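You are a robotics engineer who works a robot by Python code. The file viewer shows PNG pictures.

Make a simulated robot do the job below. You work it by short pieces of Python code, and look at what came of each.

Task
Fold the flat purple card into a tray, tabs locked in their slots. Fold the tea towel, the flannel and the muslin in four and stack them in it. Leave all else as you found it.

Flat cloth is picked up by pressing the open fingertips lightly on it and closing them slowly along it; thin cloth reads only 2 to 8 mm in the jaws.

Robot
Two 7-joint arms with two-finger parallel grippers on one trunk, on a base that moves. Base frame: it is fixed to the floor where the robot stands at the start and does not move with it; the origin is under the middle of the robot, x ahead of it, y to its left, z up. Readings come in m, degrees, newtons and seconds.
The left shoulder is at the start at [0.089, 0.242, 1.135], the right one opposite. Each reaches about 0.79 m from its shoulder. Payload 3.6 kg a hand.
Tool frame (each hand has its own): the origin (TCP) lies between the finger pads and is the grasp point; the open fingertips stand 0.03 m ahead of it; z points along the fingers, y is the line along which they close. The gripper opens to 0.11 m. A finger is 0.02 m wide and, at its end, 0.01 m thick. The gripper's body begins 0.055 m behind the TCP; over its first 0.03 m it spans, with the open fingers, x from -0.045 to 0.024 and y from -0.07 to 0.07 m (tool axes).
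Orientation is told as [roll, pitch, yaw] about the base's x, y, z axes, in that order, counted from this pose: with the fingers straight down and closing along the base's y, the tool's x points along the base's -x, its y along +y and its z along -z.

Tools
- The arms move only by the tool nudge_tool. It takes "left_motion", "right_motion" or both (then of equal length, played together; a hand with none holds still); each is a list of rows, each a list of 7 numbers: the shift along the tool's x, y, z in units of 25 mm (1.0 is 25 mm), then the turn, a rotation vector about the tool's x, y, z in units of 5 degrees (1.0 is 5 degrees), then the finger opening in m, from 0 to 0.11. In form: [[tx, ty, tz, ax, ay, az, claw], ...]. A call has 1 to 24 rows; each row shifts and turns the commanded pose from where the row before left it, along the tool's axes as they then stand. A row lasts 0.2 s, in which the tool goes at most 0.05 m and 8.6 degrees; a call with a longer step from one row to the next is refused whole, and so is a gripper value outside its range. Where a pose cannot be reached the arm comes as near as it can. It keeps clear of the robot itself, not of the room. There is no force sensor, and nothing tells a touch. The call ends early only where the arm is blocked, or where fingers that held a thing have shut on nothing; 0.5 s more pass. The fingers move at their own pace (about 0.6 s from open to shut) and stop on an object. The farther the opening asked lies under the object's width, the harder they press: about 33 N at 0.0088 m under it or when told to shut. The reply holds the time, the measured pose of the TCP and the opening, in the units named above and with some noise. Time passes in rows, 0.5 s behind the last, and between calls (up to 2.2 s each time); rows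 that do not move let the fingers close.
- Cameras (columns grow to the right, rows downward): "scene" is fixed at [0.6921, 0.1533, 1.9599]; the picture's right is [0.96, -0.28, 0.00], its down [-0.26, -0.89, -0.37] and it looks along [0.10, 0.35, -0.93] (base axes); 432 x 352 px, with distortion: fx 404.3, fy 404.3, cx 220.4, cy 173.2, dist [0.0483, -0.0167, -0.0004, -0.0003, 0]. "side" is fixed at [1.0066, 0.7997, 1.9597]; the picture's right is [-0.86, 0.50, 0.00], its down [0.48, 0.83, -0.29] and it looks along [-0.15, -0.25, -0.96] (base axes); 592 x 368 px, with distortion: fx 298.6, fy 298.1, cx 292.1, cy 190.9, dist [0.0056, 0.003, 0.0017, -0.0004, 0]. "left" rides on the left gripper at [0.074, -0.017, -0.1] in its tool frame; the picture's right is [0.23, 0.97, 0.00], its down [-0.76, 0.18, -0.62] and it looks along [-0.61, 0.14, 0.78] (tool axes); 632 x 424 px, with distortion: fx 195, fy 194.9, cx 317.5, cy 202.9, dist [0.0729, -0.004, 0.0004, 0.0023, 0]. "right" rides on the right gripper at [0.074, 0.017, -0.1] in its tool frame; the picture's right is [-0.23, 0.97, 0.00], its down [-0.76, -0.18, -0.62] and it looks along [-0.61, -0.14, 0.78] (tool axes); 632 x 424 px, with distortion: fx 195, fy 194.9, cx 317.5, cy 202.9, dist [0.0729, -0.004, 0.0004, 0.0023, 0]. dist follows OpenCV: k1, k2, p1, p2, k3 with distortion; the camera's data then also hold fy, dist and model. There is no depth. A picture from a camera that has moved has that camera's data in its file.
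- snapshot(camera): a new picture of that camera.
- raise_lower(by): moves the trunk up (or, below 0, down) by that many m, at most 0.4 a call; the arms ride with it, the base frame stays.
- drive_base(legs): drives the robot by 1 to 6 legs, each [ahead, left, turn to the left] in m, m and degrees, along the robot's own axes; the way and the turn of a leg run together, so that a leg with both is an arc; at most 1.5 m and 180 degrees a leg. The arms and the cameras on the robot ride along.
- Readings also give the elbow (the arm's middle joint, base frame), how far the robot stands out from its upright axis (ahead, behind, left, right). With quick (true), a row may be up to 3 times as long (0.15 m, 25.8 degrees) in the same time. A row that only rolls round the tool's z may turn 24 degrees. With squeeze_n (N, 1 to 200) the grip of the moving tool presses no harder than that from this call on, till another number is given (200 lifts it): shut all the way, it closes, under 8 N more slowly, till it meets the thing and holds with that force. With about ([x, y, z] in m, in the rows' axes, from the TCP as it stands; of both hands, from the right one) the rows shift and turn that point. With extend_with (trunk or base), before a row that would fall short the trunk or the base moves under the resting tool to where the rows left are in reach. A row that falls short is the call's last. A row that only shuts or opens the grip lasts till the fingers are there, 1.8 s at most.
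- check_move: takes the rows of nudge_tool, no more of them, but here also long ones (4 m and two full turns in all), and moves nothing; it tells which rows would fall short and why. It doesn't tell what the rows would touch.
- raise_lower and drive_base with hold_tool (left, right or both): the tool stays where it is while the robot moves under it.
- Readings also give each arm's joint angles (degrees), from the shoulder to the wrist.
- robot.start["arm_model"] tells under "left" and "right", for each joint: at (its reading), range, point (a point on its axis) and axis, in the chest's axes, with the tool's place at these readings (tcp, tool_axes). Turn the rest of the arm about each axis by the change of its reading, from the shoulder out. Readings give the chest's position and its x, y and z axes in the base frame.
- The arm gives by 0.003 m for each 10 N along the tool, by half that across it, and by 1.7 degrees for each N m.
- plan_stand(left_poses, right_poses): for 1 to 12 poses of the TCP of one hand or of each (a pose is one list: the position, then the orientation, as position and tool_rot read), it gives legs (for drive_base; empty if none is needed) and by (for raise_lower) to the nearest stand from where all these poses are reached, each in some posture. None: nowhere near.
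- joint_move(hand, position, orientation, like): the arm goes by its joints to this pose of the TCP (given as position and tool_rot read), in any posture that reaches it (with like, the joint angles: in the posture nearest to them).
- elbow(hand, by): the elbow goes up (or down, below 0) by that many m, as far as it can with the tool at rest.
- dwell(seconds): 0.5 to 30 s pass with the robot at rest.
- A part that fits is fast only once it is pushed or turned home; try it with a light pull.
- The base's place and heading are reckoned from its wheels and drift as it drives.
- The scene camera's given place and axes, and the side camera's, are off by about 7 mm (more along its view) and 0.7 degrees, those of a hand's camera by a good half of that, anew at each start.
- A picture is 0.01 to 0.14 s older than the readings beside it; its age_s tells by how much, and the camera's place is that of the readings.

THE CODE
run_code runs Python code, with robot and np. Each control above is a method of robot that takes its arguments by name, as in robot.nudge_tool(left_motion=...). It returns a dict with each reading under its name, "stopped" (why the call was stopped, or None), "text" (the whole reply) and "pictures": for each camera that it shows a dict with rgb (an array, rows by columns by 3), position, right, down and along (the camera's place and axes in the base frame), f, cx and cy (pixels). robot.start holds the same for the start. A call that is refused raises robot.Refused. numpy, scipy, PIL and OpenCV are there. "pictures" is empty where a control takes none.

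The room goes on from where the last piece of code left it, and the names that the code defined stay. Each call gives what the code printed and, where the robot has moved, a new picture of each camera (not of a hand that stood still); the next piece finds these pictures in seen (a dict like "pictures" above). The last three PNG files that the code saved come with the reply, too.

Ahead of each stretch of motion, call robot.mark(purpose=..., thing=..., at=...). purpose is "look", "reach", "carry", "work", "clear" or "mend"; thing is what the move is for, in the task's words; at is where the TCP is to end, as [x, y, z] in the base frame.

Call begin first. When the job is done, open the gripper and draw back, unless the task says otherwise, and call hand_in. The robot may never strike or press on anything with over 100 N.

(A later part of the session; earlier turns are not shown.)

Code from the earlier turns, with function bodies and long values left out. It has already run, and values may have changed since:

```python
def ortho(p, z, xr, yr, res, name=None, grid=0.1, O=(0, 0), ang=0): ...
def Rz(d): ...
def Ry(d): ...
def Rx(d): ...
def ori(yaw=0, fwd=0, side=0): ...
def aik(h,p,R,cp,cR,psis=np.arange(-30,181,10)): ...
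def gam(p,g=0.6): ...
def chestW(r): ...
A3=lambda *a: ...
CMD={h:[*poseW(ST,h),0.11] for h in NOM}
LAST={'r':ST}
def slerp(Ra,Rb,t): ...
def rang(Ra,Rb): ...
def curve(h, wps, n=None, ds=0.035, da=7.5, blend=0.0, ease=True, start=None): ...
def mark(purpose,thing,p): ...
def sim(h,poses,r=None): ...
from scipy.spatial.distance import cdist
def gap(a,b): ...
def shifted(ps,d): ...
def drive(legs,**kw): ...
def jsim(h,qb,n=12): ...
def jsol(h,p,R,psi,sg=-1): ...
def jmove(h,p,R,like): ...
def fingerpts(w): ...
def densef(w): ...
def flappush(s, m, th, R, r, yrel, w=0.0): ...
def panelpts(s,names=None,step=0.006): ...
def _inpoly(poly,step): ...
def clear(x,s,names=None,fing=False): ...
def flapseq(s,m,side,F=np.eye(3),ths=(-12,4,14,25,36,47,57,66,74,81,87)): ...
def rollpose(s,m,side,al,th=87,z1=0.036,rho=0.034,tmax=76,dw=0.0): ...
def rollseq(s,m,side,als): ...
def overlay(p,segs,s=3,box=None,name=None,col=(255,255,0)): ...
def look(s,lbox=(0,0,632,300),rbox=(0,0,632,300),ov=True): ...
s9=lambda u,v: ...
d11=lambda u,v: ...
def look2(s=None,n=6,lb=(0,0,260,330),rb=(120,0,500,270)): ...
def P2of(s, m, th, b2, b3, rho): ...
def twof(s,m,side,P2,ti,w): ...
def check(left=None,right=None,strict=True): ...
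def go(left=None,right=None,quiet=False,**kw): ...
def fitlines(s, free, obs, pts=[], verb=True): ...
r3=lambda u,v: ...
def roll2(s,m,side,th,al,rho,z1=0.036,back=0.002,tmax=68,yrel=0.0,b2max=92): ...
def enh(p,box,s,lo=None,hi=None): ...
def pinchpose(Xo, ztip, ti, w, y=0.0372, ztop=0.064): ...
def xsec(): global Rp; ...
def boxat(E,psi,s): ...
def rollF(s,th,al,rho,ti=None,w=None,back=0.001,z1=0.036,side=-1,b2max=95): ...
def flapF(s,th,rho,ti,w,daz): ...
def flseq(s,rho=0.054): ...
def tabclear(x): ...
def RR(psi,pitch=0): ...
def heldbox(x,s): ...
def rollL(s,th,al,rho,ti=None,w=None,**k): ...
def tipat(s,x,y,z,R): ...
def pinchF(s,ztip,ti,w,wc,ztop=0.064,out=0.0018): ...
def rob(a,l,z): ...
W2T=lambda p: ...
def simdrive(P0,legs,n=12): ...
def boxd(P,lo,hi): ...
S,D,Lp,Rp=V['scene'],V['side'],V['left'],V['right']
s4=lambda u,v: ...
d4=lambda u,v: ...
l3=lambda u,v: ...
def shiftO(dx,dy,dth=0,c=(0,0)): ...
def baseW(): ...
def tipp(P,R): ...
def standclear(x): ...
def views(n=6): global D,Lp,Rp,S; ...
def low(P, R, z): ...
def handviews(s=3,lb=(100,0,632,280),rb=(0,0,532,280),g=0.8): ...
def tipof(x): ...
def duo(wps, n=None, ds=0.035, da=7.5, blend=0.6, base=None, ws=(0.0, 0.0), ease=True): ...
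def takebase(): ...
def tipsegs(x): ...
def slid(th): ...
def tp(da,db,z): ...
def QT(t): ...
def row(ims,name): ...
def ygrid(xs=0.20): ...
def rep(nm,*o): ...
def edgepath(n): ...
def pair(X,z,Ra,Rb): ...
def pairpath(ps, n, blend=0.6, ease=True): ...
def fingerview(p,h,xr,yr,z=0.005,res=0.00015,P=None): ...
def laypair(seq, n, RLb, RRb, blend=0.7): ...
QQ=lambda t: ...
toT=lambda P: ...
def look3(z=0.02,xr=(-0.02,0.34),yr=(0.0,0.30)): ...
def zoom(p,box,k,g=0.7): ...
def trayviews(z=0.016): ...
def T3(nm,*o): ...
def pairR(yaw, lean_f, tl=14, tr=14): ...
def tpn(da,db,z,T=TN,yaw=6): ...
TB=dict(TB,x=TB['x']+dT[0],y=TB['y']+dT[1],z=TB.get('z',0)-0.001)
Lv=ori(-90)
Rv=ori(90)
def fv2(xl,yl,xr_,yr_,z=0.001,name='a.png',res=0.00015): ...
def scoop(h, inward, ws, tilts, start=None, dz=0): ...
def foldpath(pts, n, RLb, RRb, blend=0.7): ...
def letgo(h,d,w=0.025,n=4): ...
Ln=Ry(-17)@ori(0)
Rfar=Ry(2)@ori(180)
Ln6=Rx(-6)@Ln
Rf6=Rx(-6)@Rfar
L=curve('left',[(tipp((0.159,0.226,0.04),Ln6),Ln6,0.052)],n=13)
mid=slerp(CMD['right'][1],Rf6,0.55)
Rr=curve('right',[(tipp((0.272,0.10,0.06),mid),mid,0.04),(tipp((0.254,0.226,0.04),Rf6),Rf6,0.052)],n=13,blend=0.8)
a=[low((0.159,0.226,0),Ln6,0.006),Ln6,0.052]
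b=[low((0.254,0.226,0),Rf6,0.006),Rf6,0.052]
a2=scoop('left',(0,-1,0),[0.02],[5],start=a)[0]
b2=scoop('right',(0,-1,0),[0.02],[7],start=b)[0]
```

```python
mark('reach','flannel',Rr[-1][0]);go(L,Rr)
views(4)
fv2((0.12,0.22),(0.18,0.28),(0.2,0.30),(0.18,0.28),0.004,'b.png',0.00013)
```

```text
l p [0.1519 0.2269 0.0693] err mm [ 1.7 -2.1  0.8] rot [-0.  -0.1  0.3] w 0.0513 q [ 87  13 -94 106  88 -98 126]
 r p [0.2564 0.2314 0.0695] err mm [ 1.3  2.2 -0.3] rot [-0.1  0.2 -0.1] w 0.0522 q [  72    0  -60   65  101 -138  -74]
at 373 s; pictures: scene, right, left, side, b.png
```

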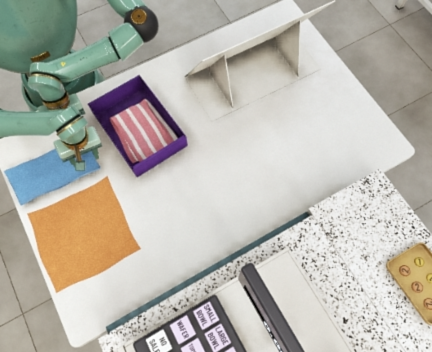

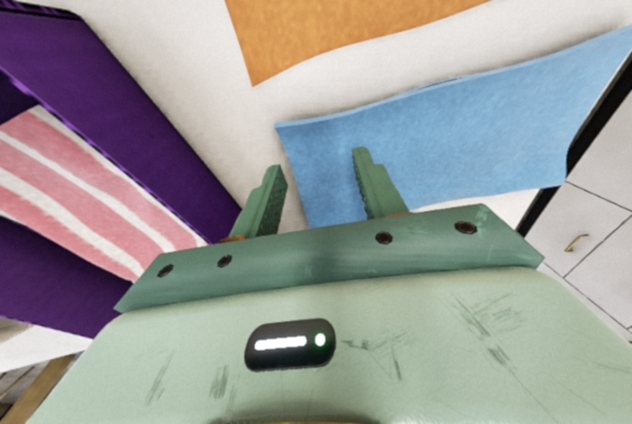

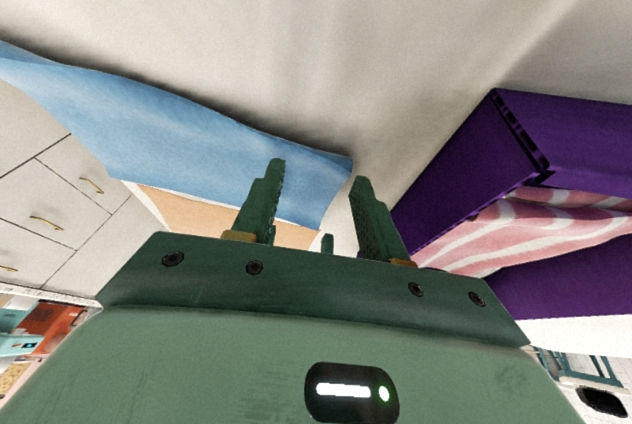

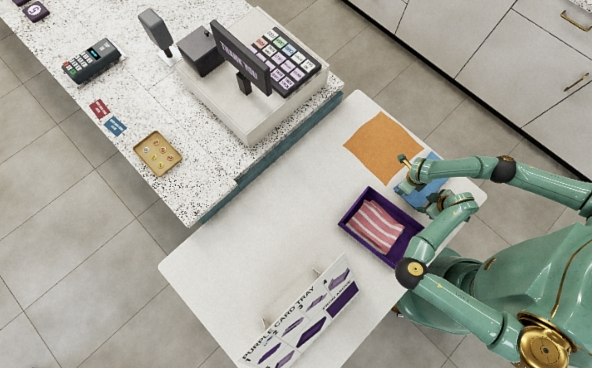

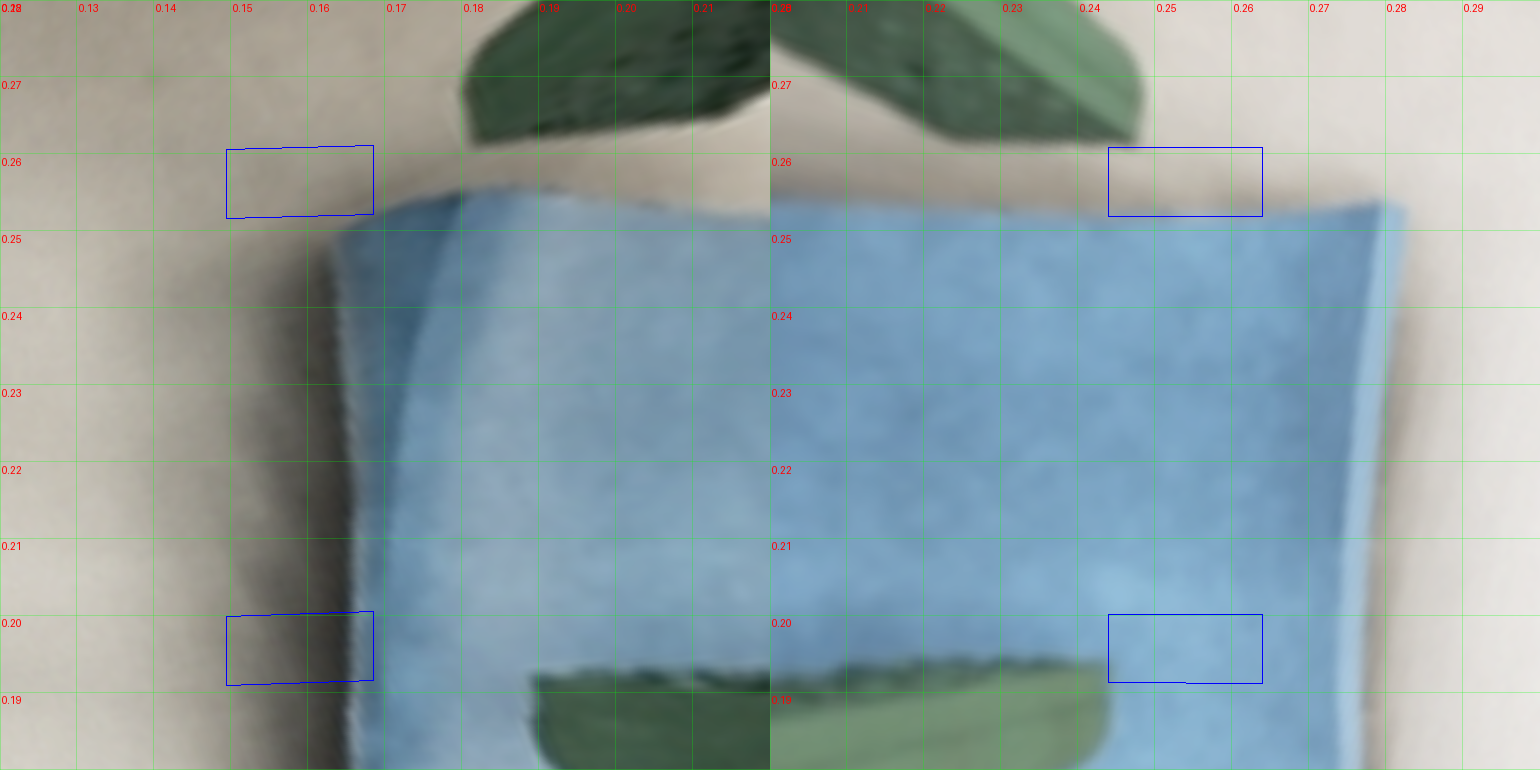

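```python
pl=low((0.1755,0.234,0),Ln6,0.0052);pr=low((0.256,0.230,0),Rf6,0.0035)
def down(h,p,R,w,n=2): return curve(h,[(p+A3([0,0,0.012]),R,w)],n=n,ease=False)+[[p+A3([0,0,0.004]),R,w],[p,R,w]]
L=down('left',pl,Ln6,0.052);Rr=down('right',pr,Rf6,0.052)
print([round(float(gap(a,b)),3) for a,b in zip(L,Rr)],clear(L[-1],TB,fing=True))
mark('reach','flannel',pr);go(L,Rr)
views(4)
fv2((0.12,0.22),(0.18,0.28),(0.2,0.30),(0.18,0.28),0.004,'b.png',0.00013)
```

```text
[0.034, 0.028, 0.028, 0.028] (0.012, 'body', 'wR')
 l p [0.1681 0.2353 0.0388] err mm [ 1.4 -1.7  1.5] rot [-0.2 -0.1  0.2] w 0.0513 q [ 83  14 -95 102  83 -94 120]
 r p [0.2584 0.2346 0.0349] err mm [1.4 1.5 0.4] rot [-0.2  0.2 -0.1] w 0.0522 q [  69   -2  -59   60   92 -130  -82]
at 374 s; pictures: scene, right, left, side, b.png
```

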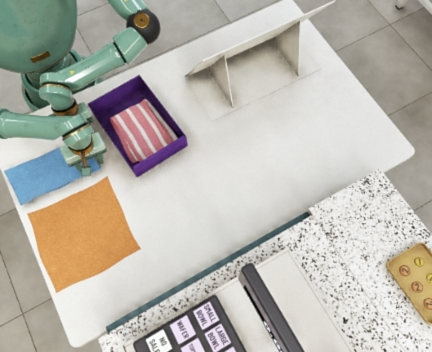

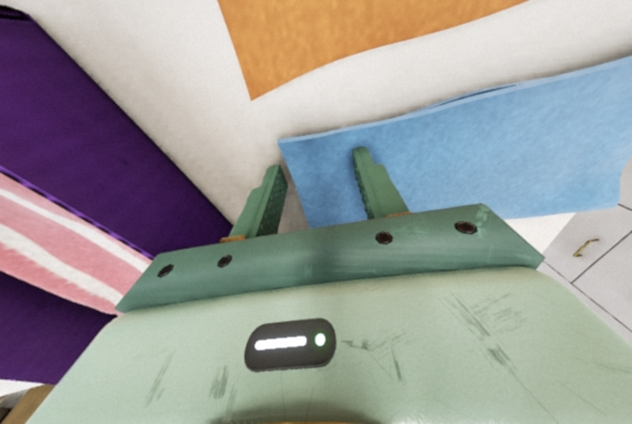

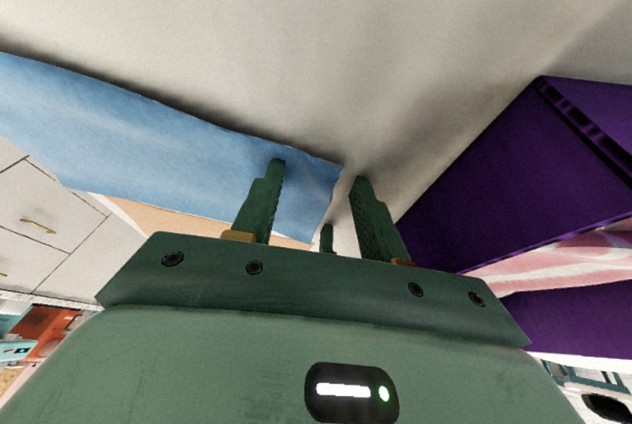

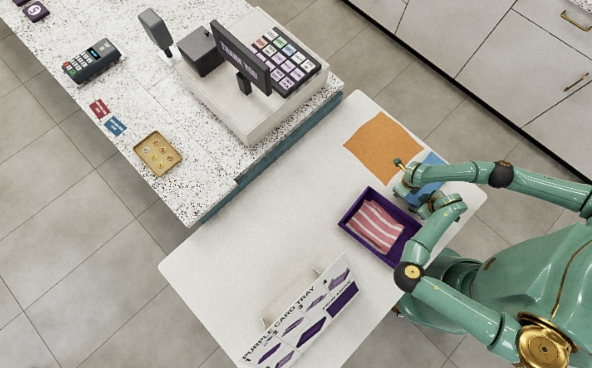

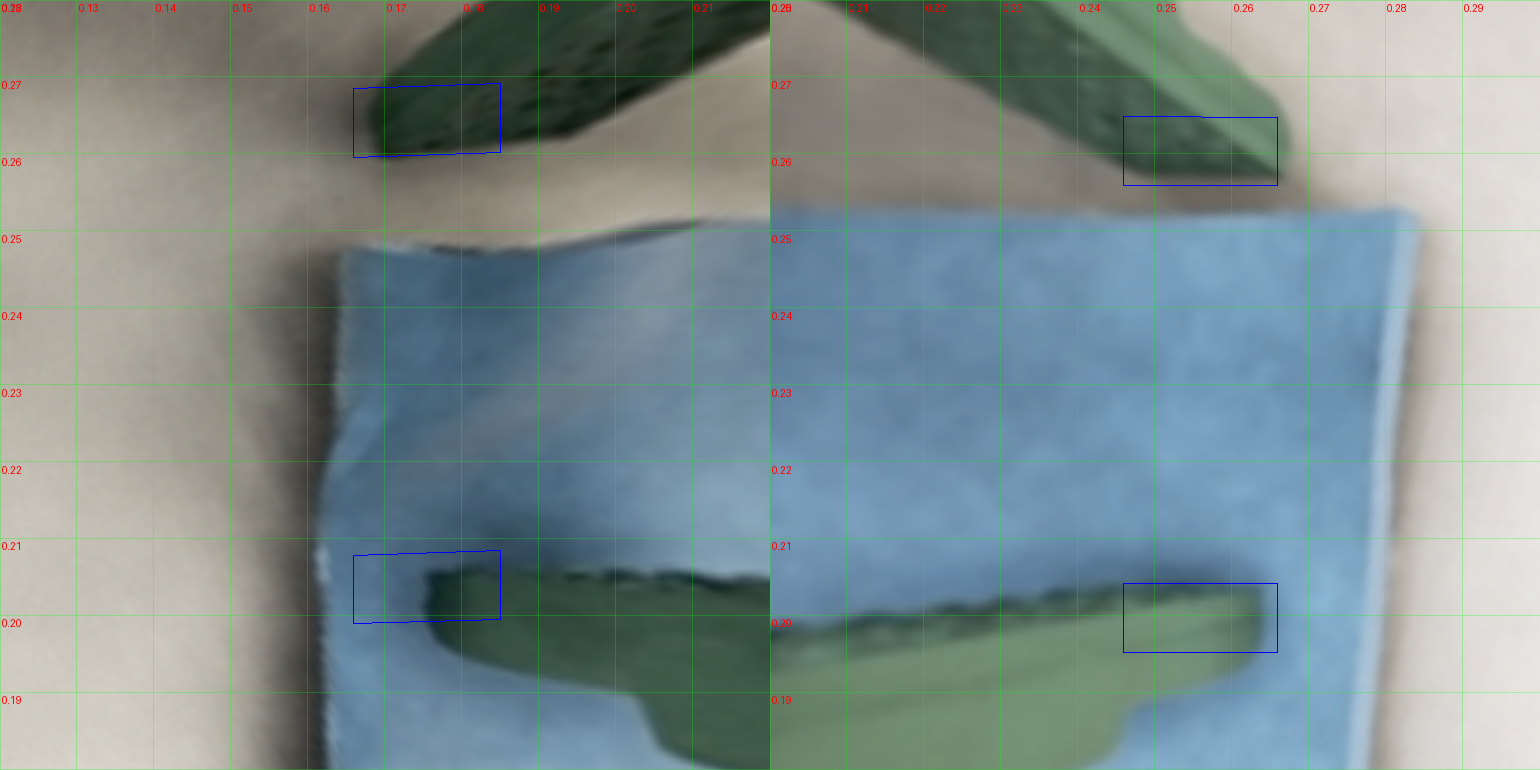

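```python
ws=[0.048,0.042,0.036,0.031,0.026]
L=scoop('left',(0,-1,0),ws,[0,0.7,1.6,2.8,4],dz=-0.001);Rr=scoop('right',(0,-1,0),ws,[0.3,1.2,2.4,3.8,5.5],dz=-0.0012)
for x in (L[0],L[-1],Rr[0],Rr[-1]): print([ (x[0]+x[1]@A3([0,s*(x[2]/2+0.002),0.03])).round(4) for s in(-1,1)])
print([clear(a,TB,fing=True)[0] for a in L])
go(L,Rr,squeeze_n=30)
views(4)
row([zoom(Lp,(250,120,400,270),6,0.8),zoom(Rp,(240,100,390,250),6,0.8)],'a.png')
```

```text
[array([0.1755, 0.2062, 0.0107]), array([0.1755, 0.2579, 0.0052])]
[array([0.1755, 0.2062, 0.0107]), array([0.1755, 0.2357, 0.0055])]
[array([0.256 , 0.2538, 0.0007]), array([0.256 , 0.2022, 0.0064])]
[array([0.256 , 0.2316, 0.0004]), array([0.256 , 0.2022, 0.0064])]
[0.013, 0.014, 0.015, 0.016, 0.017]
 l p [0.1685 0.2261 0.039 ] err mm [1.8 0.2 2.7] rot [-0.1 -0.3  0. ] w 0.0258 q [ 81  15 -93 102  80 -90 118]
 r p [0.2578 0.2254 0.0337] err mm [0.8 2.5 0.9] rot [-0.1 -0.2 -0.1] w 0.0261 q [  70   -2  -62   59   93 -135  -79]
at 375 s; pictures: scene, right, left, side, a.png
```

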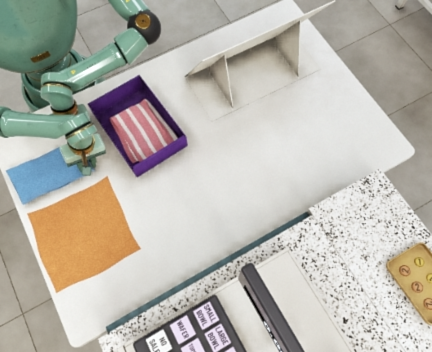

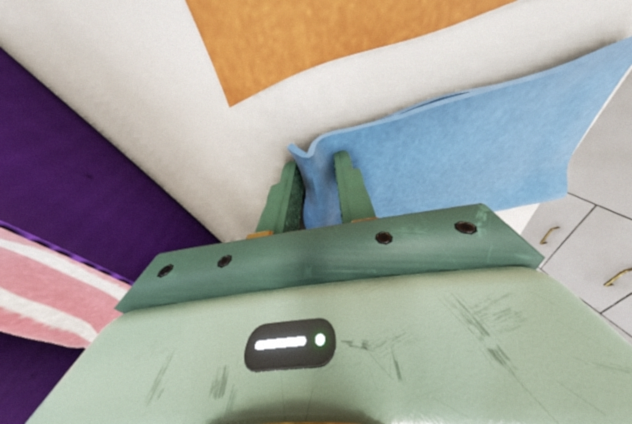

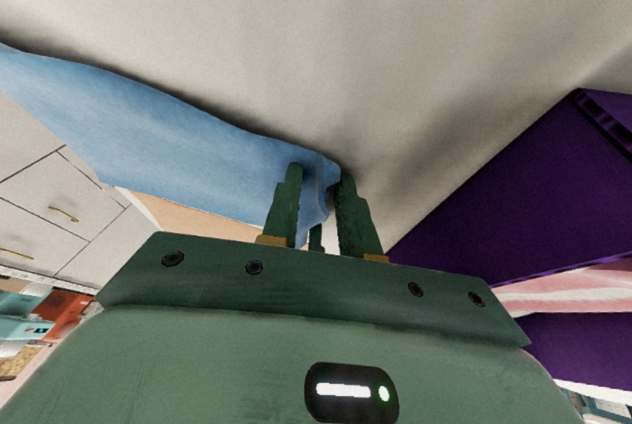

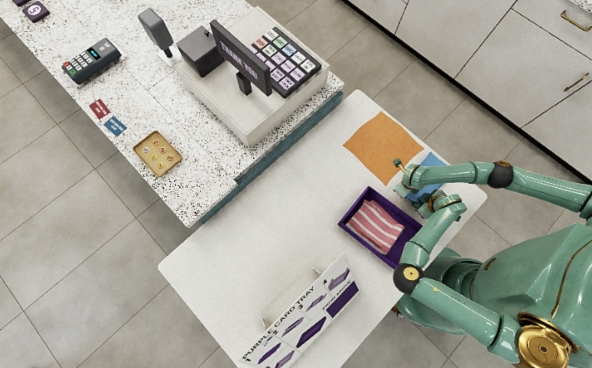

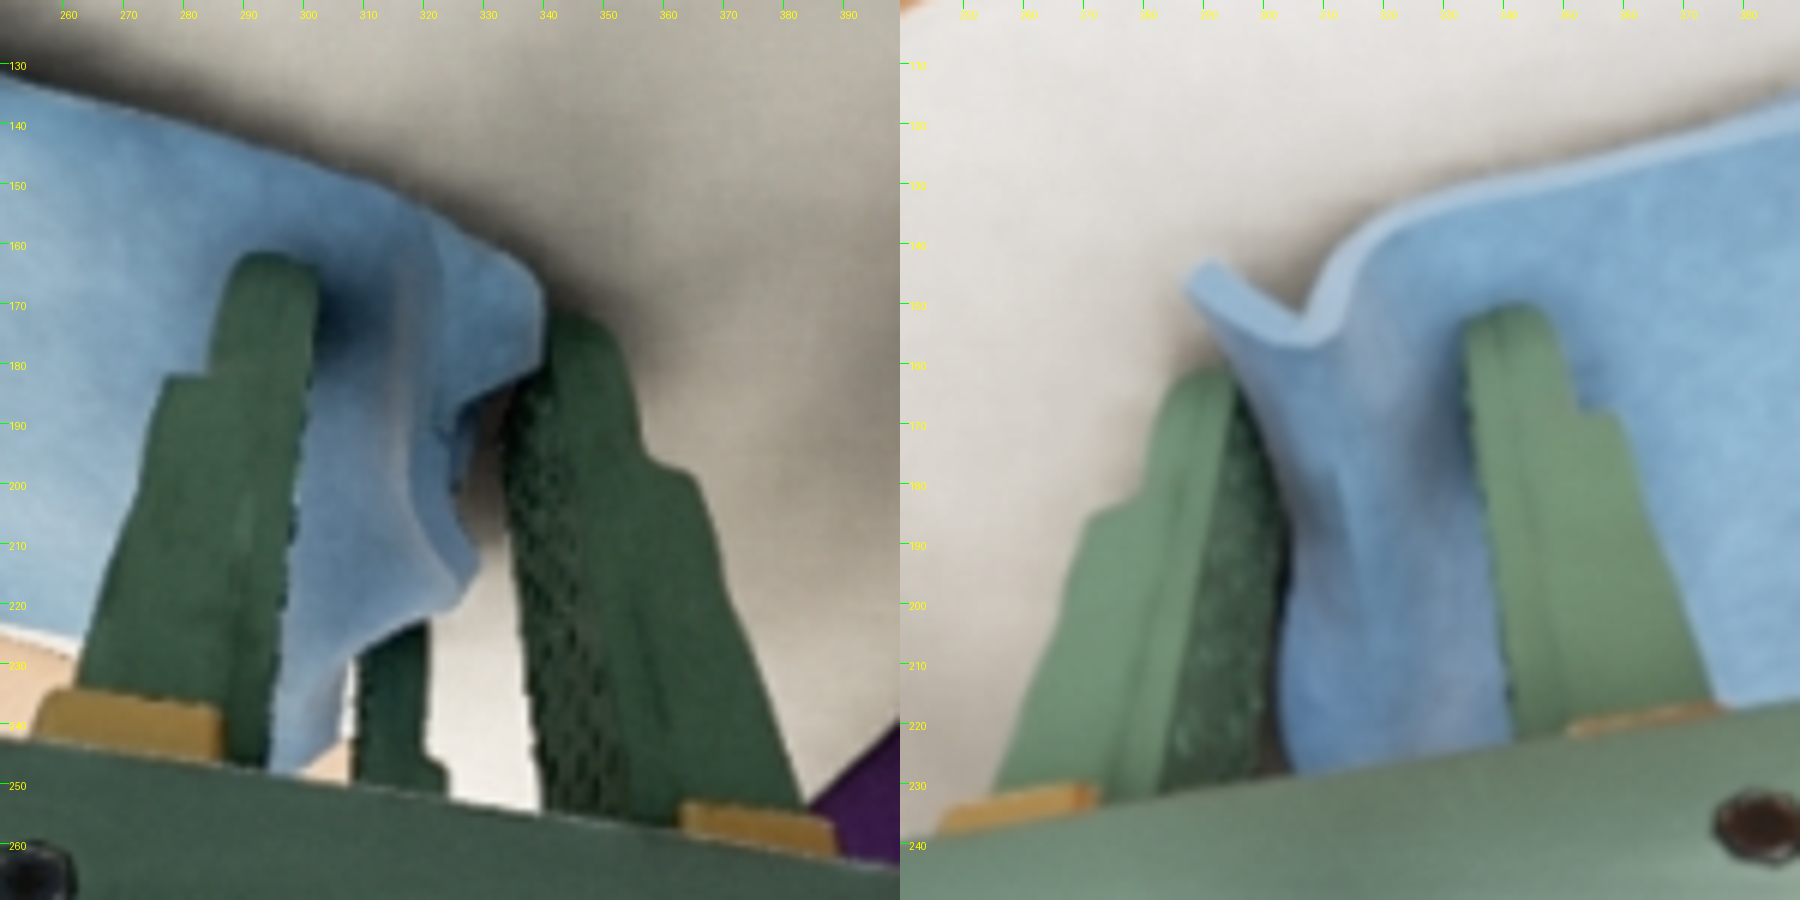

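```python
row([ortho(gam(S,0.8),0.005,(0.1,0.32),(-0.03,0.29),0.0005,None,0.05),ortho(gam(Rp,0.8),0.005,(0.1,0.32),(-0.03,0.29),0.0005,None,0.05),ortho(gam(Lp,0.8),0.005,(0.1,0.32),(-0.03,0.29),0.0005,None,0.05),ortho(gam(D,0.8),0.005,(0.1,0.32),(-0.03,0.29),0.0005,None,0.05)],'a.png')
```

```text
at 375 s; pictures: a.png
```

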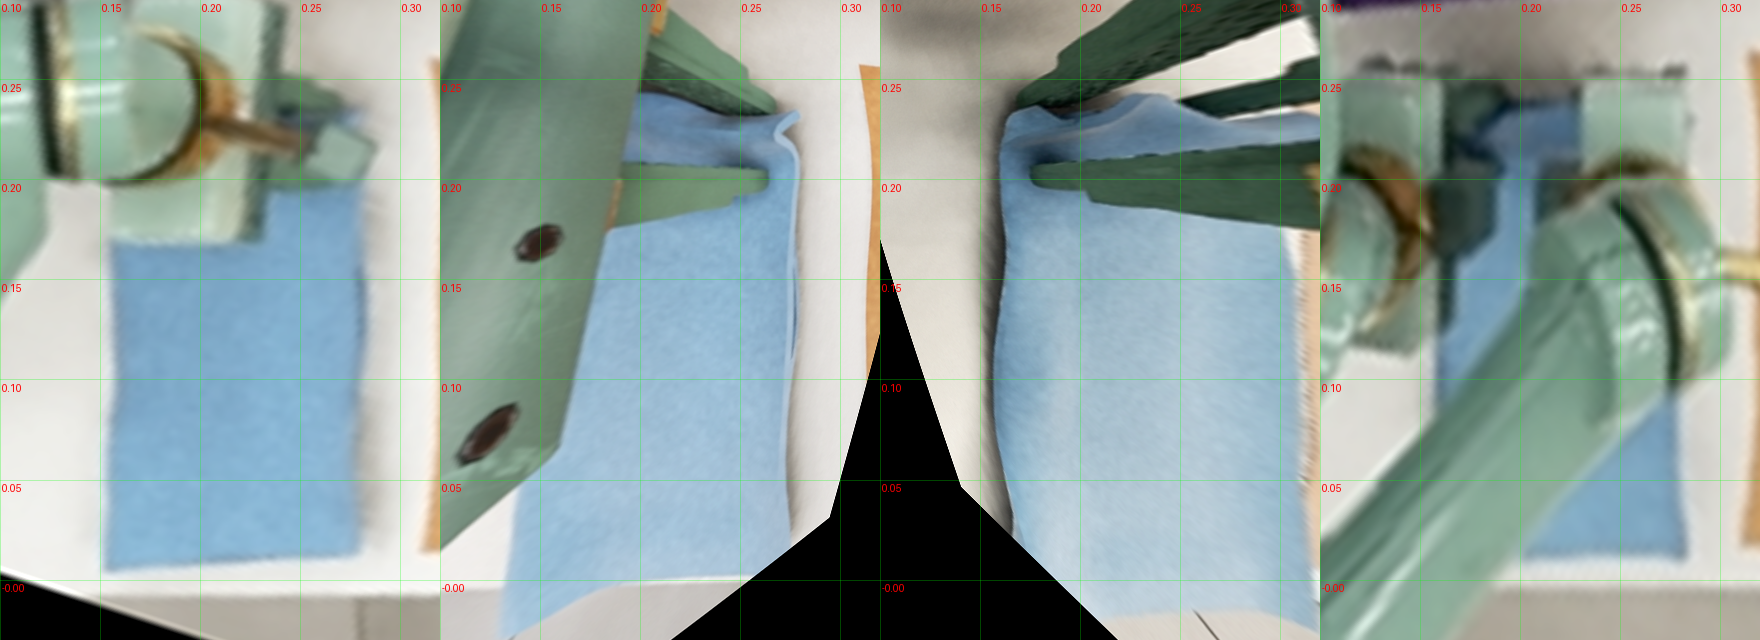

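```python
def scoop2(h,inward,ws,wmin,dz=0):
    o=scoop(h,inward,[max(w,wmin) for w in ws],[0]*len(ws),dz=dz)
    return [[p,R,w] for (p,R,_),w in zip(o,ws)]
ws=[0.021,0.016,0.010,0.0,0.0]
L=scoop2('left',(0,-1,0),ws,0.012,dz=0.0006);Rr=scoop2('right',(0,-1,0),ws,0.012,dz=0.0)
go(L,Rr,squeeze_n=30)
views(3)
row([zoom(Lp,(250,120,400,270),6,0.8),zoom(Rp,(240,100,390,250),6,0.8)],'a.png')
print(tipof(CMD['left']),tipof(CMD['right']))
```

```text
l p [0.1688 0.2174 0.0404] err mm [ 2.1 -1.7  2.3] rot [ 0.1 -0.2 -0. ] w 0.0072 q [ 82  13 -93 101  80 -91 119]
 r p [0.2574 0.2176 0.0354] err mm [0.3 1.6 1.2] rot [-0.3 -0.2  0. ] w 0.0084 q [  69   -1  -62   61   94 -136  -78]
[0.1755 0.214  0.0099] [0.256  0.21   0.0048]
at 377 s; pictures: scene, right, left, side, a.png
```

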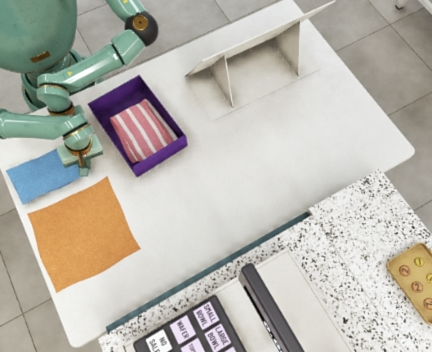

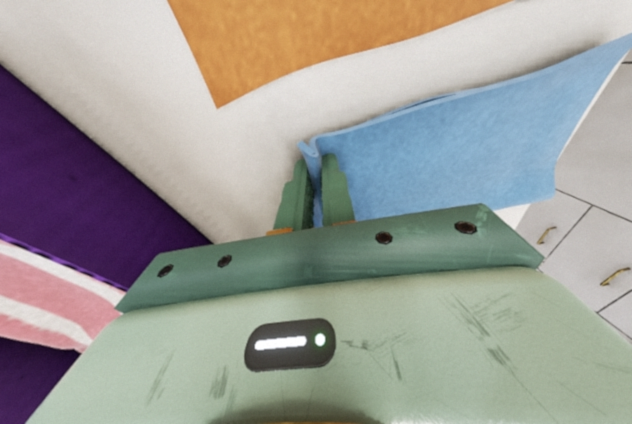

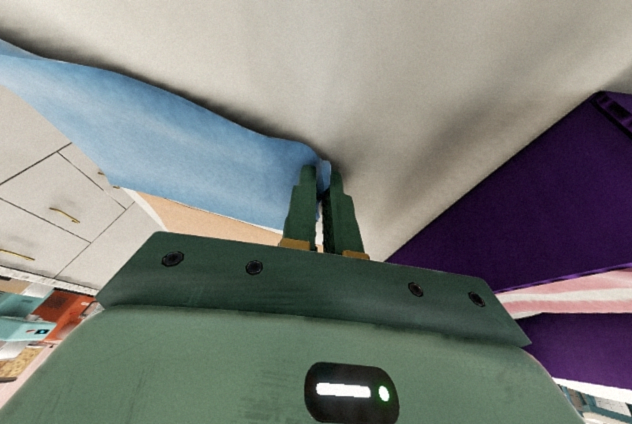

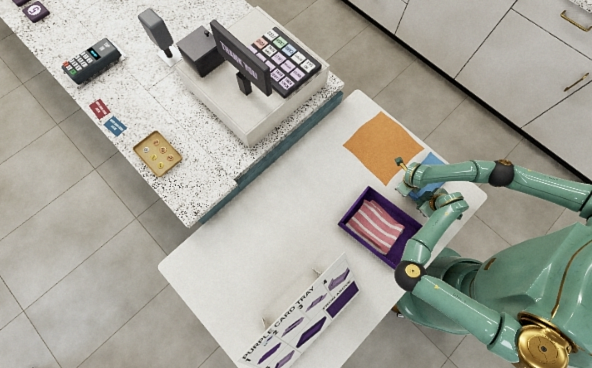

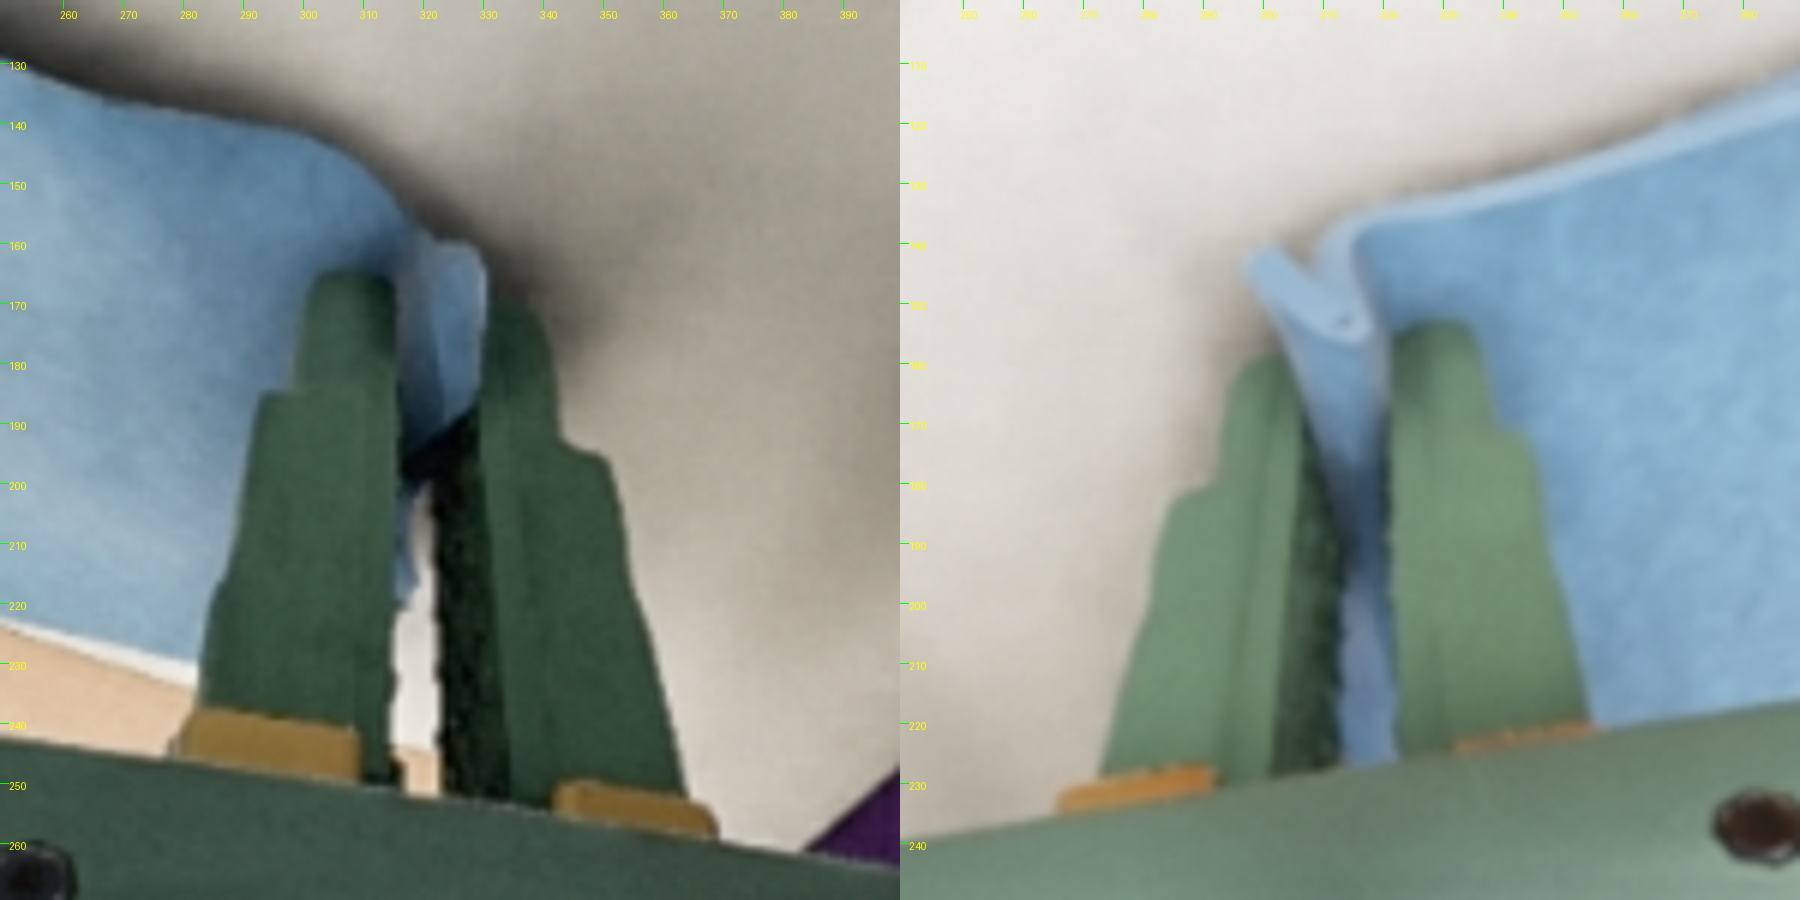

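```python
HS=0.0403
def pr_(m,yaw,t,dl=(0,0,0),dr=(0,0,0)):
    Qz=Rz(yaw);return (A3(m)+Qz@(A3([-HS,0.001,0.0015])+dl),A3(m)+Qz@(A3([HS,-0.001,-0.0015])+dr),Qz@Rx(t))
seq=[pr_((0.216,0.210,0.04),0,-10),pr_((0.216,0.205,0.12),0,-4)]
L,Rr=laypair(seq,6,Ln,Rfar)
print([round(float(gap(a,b)),3) for a,b in zip(L,Rr)])
check(L,Rr)
mark('carry','flannel',L[-1][0]);go(L,Rr)
views(3)
row([zoom(S,(0,110,130,220),7,0.8),zoom(D,(380,130,500,240),7,0.8)],'a.png')
row([zoom(Lp,(100,0,420,270),3,0.8),zoom(Rp,(220,0,540,270),3,0.8)],'b.png')
```

```text
[0.028, 0.028, 0.027, 0.027, 0.027, 0.027]
check 6 every row is in reach
 l p [0.1692 0.2071 0.1505] err mm [ 2.2 -0.9  0.4] rot [-0.  -0.1  0.1] w 0.0066 q [  98    8  -90  102  103 -105  126]
 r p [0.2586 0.2072 0.1482] err mm [ 1.3  1.1 -0.2] rot [-0.2 -0.1  0. ] w 0.0081 q [  83    8  -66   74  121 -140  -66]
at 379 s; pictures: scene, right, left, side, a.png, b.png
```

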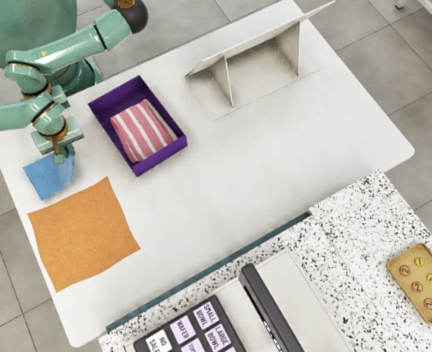

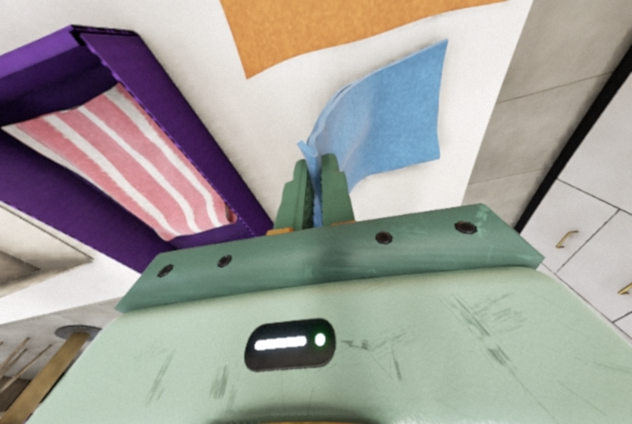

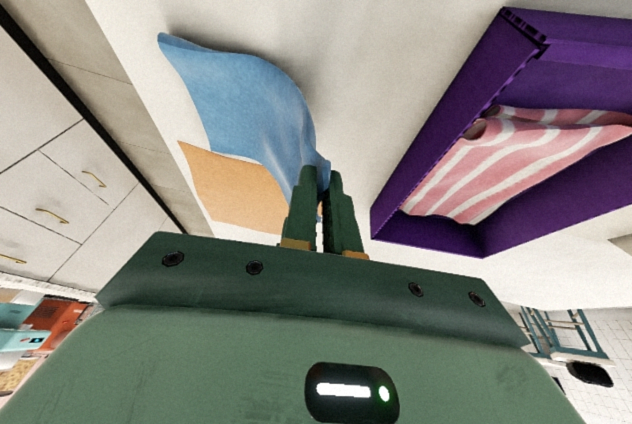

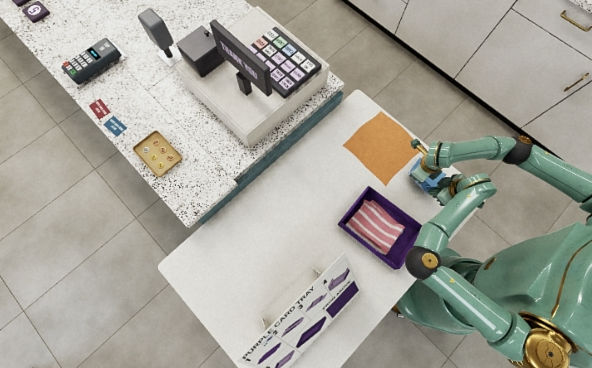

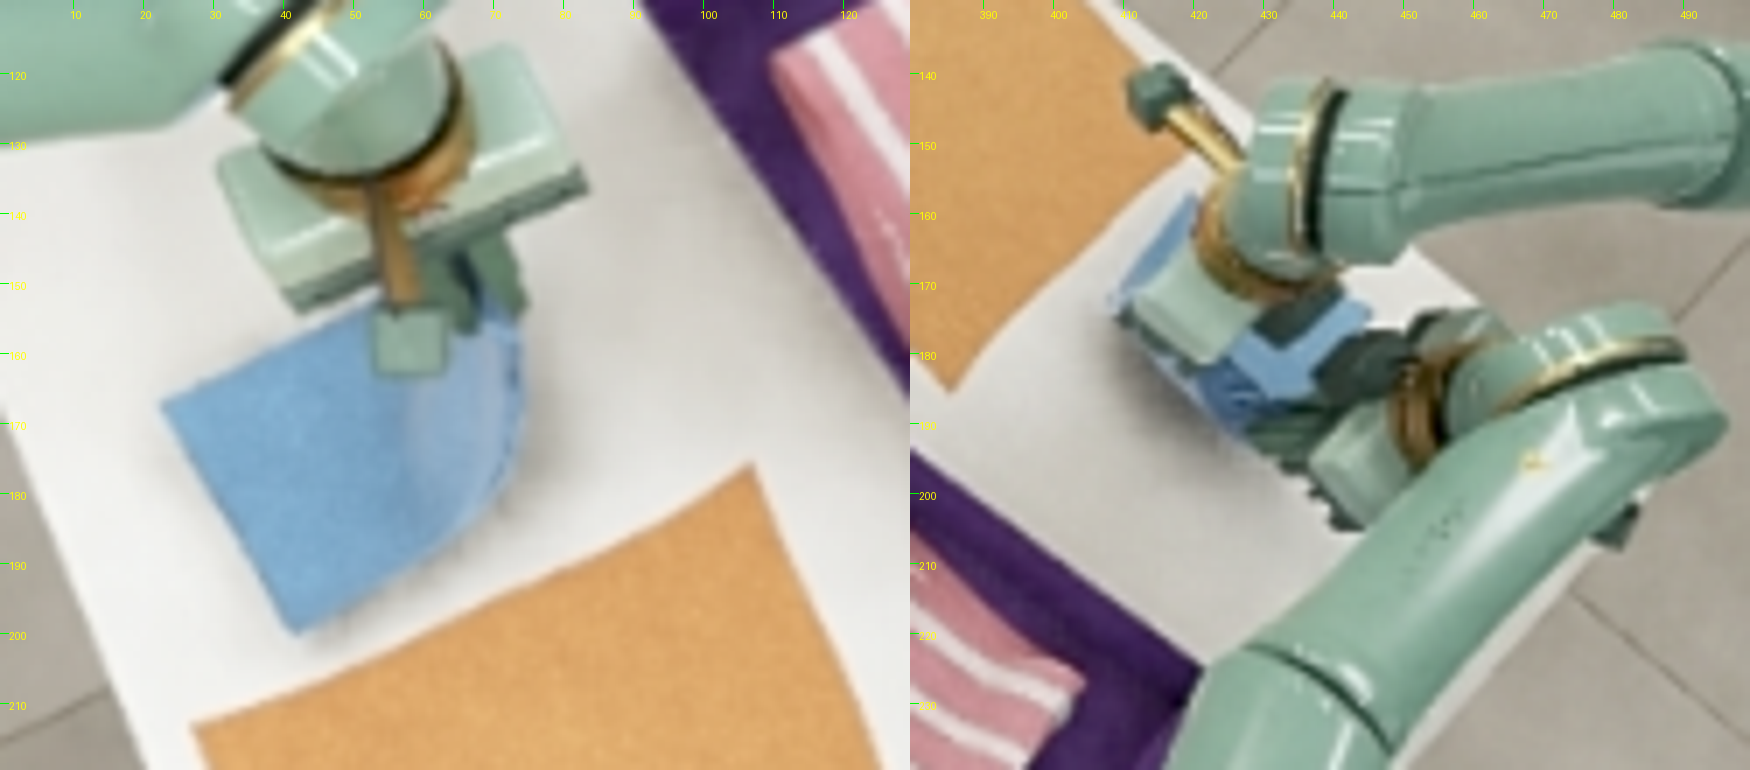

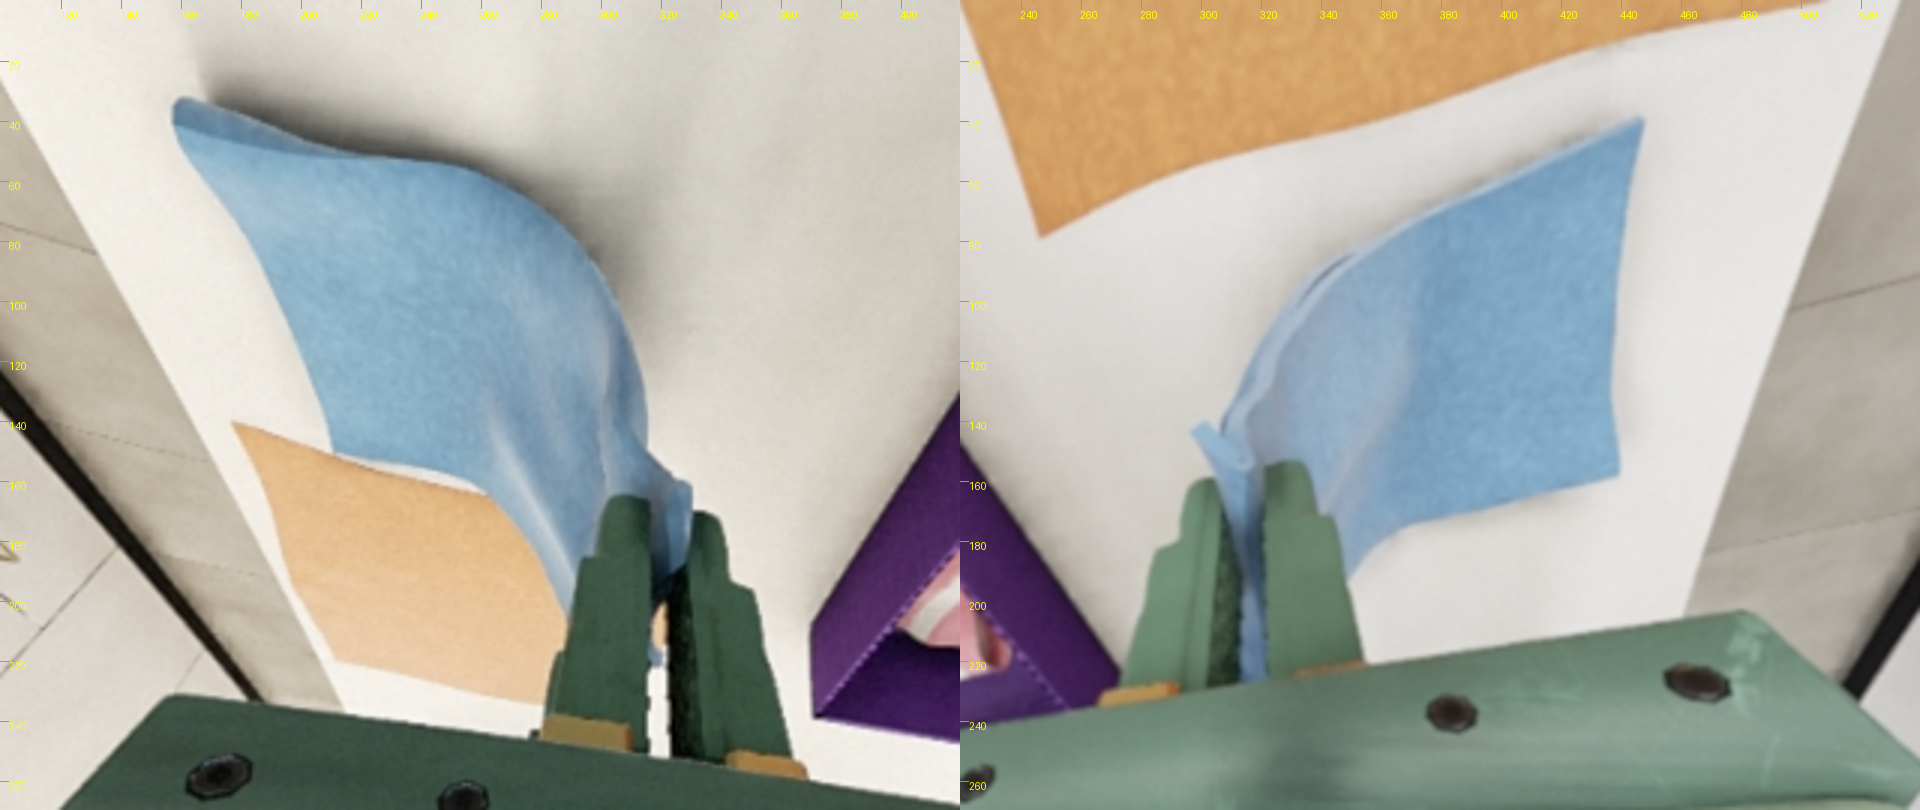

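```python
def mt(da,z,db=0.0):return tp(da,db,z)
seq=[pr_((0.205,0.212,0.215),-18,6),pr_((0.19,0.25,0.285),-48,18),pr_((0.175,0.335,0.30),-76,25),pr_(mt(-0.052,0.295,-0.004),-84,26),pr_(mt(-0.05,0.255),-84,25)]
L,Rr=laypair(seq,17,Ln,Rfar)
print([round(float(gap(a,b)),3) for a,b in zip(L,Rr)][::4],[round(float(rang(a[1],b[1])),1) for a,b in zip(L,L[1:])],[round(float(np.linalg.norm(a[0]-b[0])),3) for a,b in zip(Rr,Rr[1:])])
sim('left',L);sim('right',Rr)
seq2=[pr_(mt(-0.03,0.225),-84,25),pr_(mt(0.03,0.18),-84,22),pr_(mt(0.09,0.128),-84,20),pr_(mt(0.05,0.115),-84,24),pr_(mt(0.005,0.055),-84,30)]
L2=[[tipp(a,Q@Ln),Q@Ln,0] for a,b,Q in seq2];R2=[[tipp(b,Q@Rfar),Q@Rfar,0] for a,b,Q in seq2]
sim('left',L2);sim('right',R2)
print([clear(a,TB,fing=True) for a in L2[-1:]+R2[-1:]],[standclear(a) for a in L2])
check(L+L2,Rr+R2,strict=False)
```

```text
[0.027, 0.026, 0.026, 0.027, 0.027] [5.1, 5.1, 5.1, 6.9, 8.8, 8.8, 8.8, 7.6, 7.4, 7.4, 7.4, 3.4, 2.9, 2.5, 0.6, 0.3] [0.024, 0.024, 0.024, 0.022, 0.021, 0.021, 0.02, 0.02, 0.023, 0.023, 0.023, 0.024, 0.025, 0.02, 0.022, 0.012]
left [(60, 140), (60, 140), (70, 140), (70, 140), (80, 140), (80, 140), (80, 140), (80, 140), (80, 140), (70, 140), (70, 140), (60, 140), (60, 130), (50, 130), (50, 130), (50, 130), (50, 130)]
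right [(60, 140), (60, 140), (60, 140), (60, 140), (60, 140), (60, 140), (60, 140), (60, 140), (60, 140), (60, 140), (70, 140), (70, 140), (80, 140), (80, 140), (80, 140), (70, 140), (70, 140)]
left [(40, 130), (30, 130), (-10, 130), (0, 130), (-10, 130)]
right [(60, 140), (40, 140), (60, 130), (40, 140), (30, 140)]
[(0.025, 'body', 'wL'), (0.039, 'body', 'wR')] [np.float64(0.112), np.float64(0.054), np.float64(0.04), np.float64(0.04), np.float64(0.052)]
check 22 every row is in reach
at 379 s; pictures: scene, side
```

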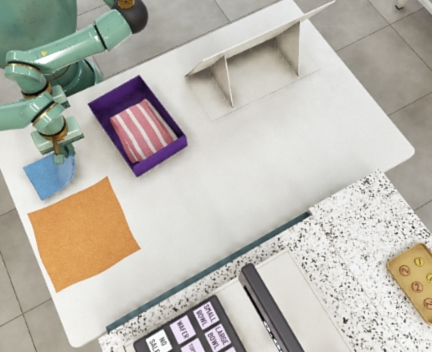

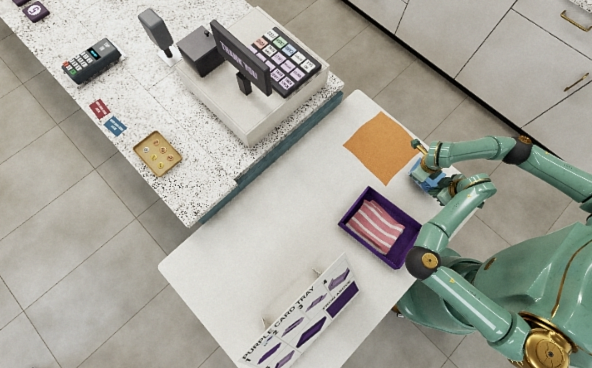

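```python
BP=np.array([[0.115+0.145*t,y,0.28*t] for t in np.linspace(0,1,15) for y in np.linspace(0.63,1.0,20)])
def armclear(x,h='left',adv=0):
    cp,cR=chestW(LAST['r']);o=[t for t in aik(h,x[0],x[1],cp+A3([adv,0,0]),cR,np.arange(0,141,10)) if t[2]>0 and t[1][5]<0]
    W=x[0]-x[1][:,2]*0.19
    return round(min(cdist(np.linspace(t[3],W,12),BP).min() for t in o),3)
print([armclear(a) for a in L[-3:]+L2])
L,Rr=laypair(seq,19,Ln,Rfar)
check(L,Rr)
mark('carry','flannel',L[-1][0]);go(L,Rr)
views(3)
row([zoom(S,(70,50,210,190),6,0.8),zoom(D,(320,160,450,290),7,0.8)],'a.png')
row([zoom(Lp,(150,0,470,270),3,0.8),zoom(Rp,(160,0,480,270),3,0.8)],'b.png')
```

```text
[np.float64(0.22), np.float64(0.223), np.float64(0.224), np.float64(0.201), np.float64(0.169), np.float64(0.116), np.float64(0.143), np.float64(0.165)]
check 19 every row is in reach
 l p [0.1549 0.4511 0.2814] err mm [ 0.8 -1.3 -1.1] rot [-0.4  0.1 -0.3] w 0.0063 q [  78   52  -42  130  121 -121   20]
 r p [0.1613 0.3652 0.2807] err mm [0.3 2.9 0. ] rot [ 0.3 -0.3  0.1] w 0.0075 q [ 113   -4  -85   93  114 -112   38]
at 385 s; pictures: scene, right, left, side, a.png, b.png
```

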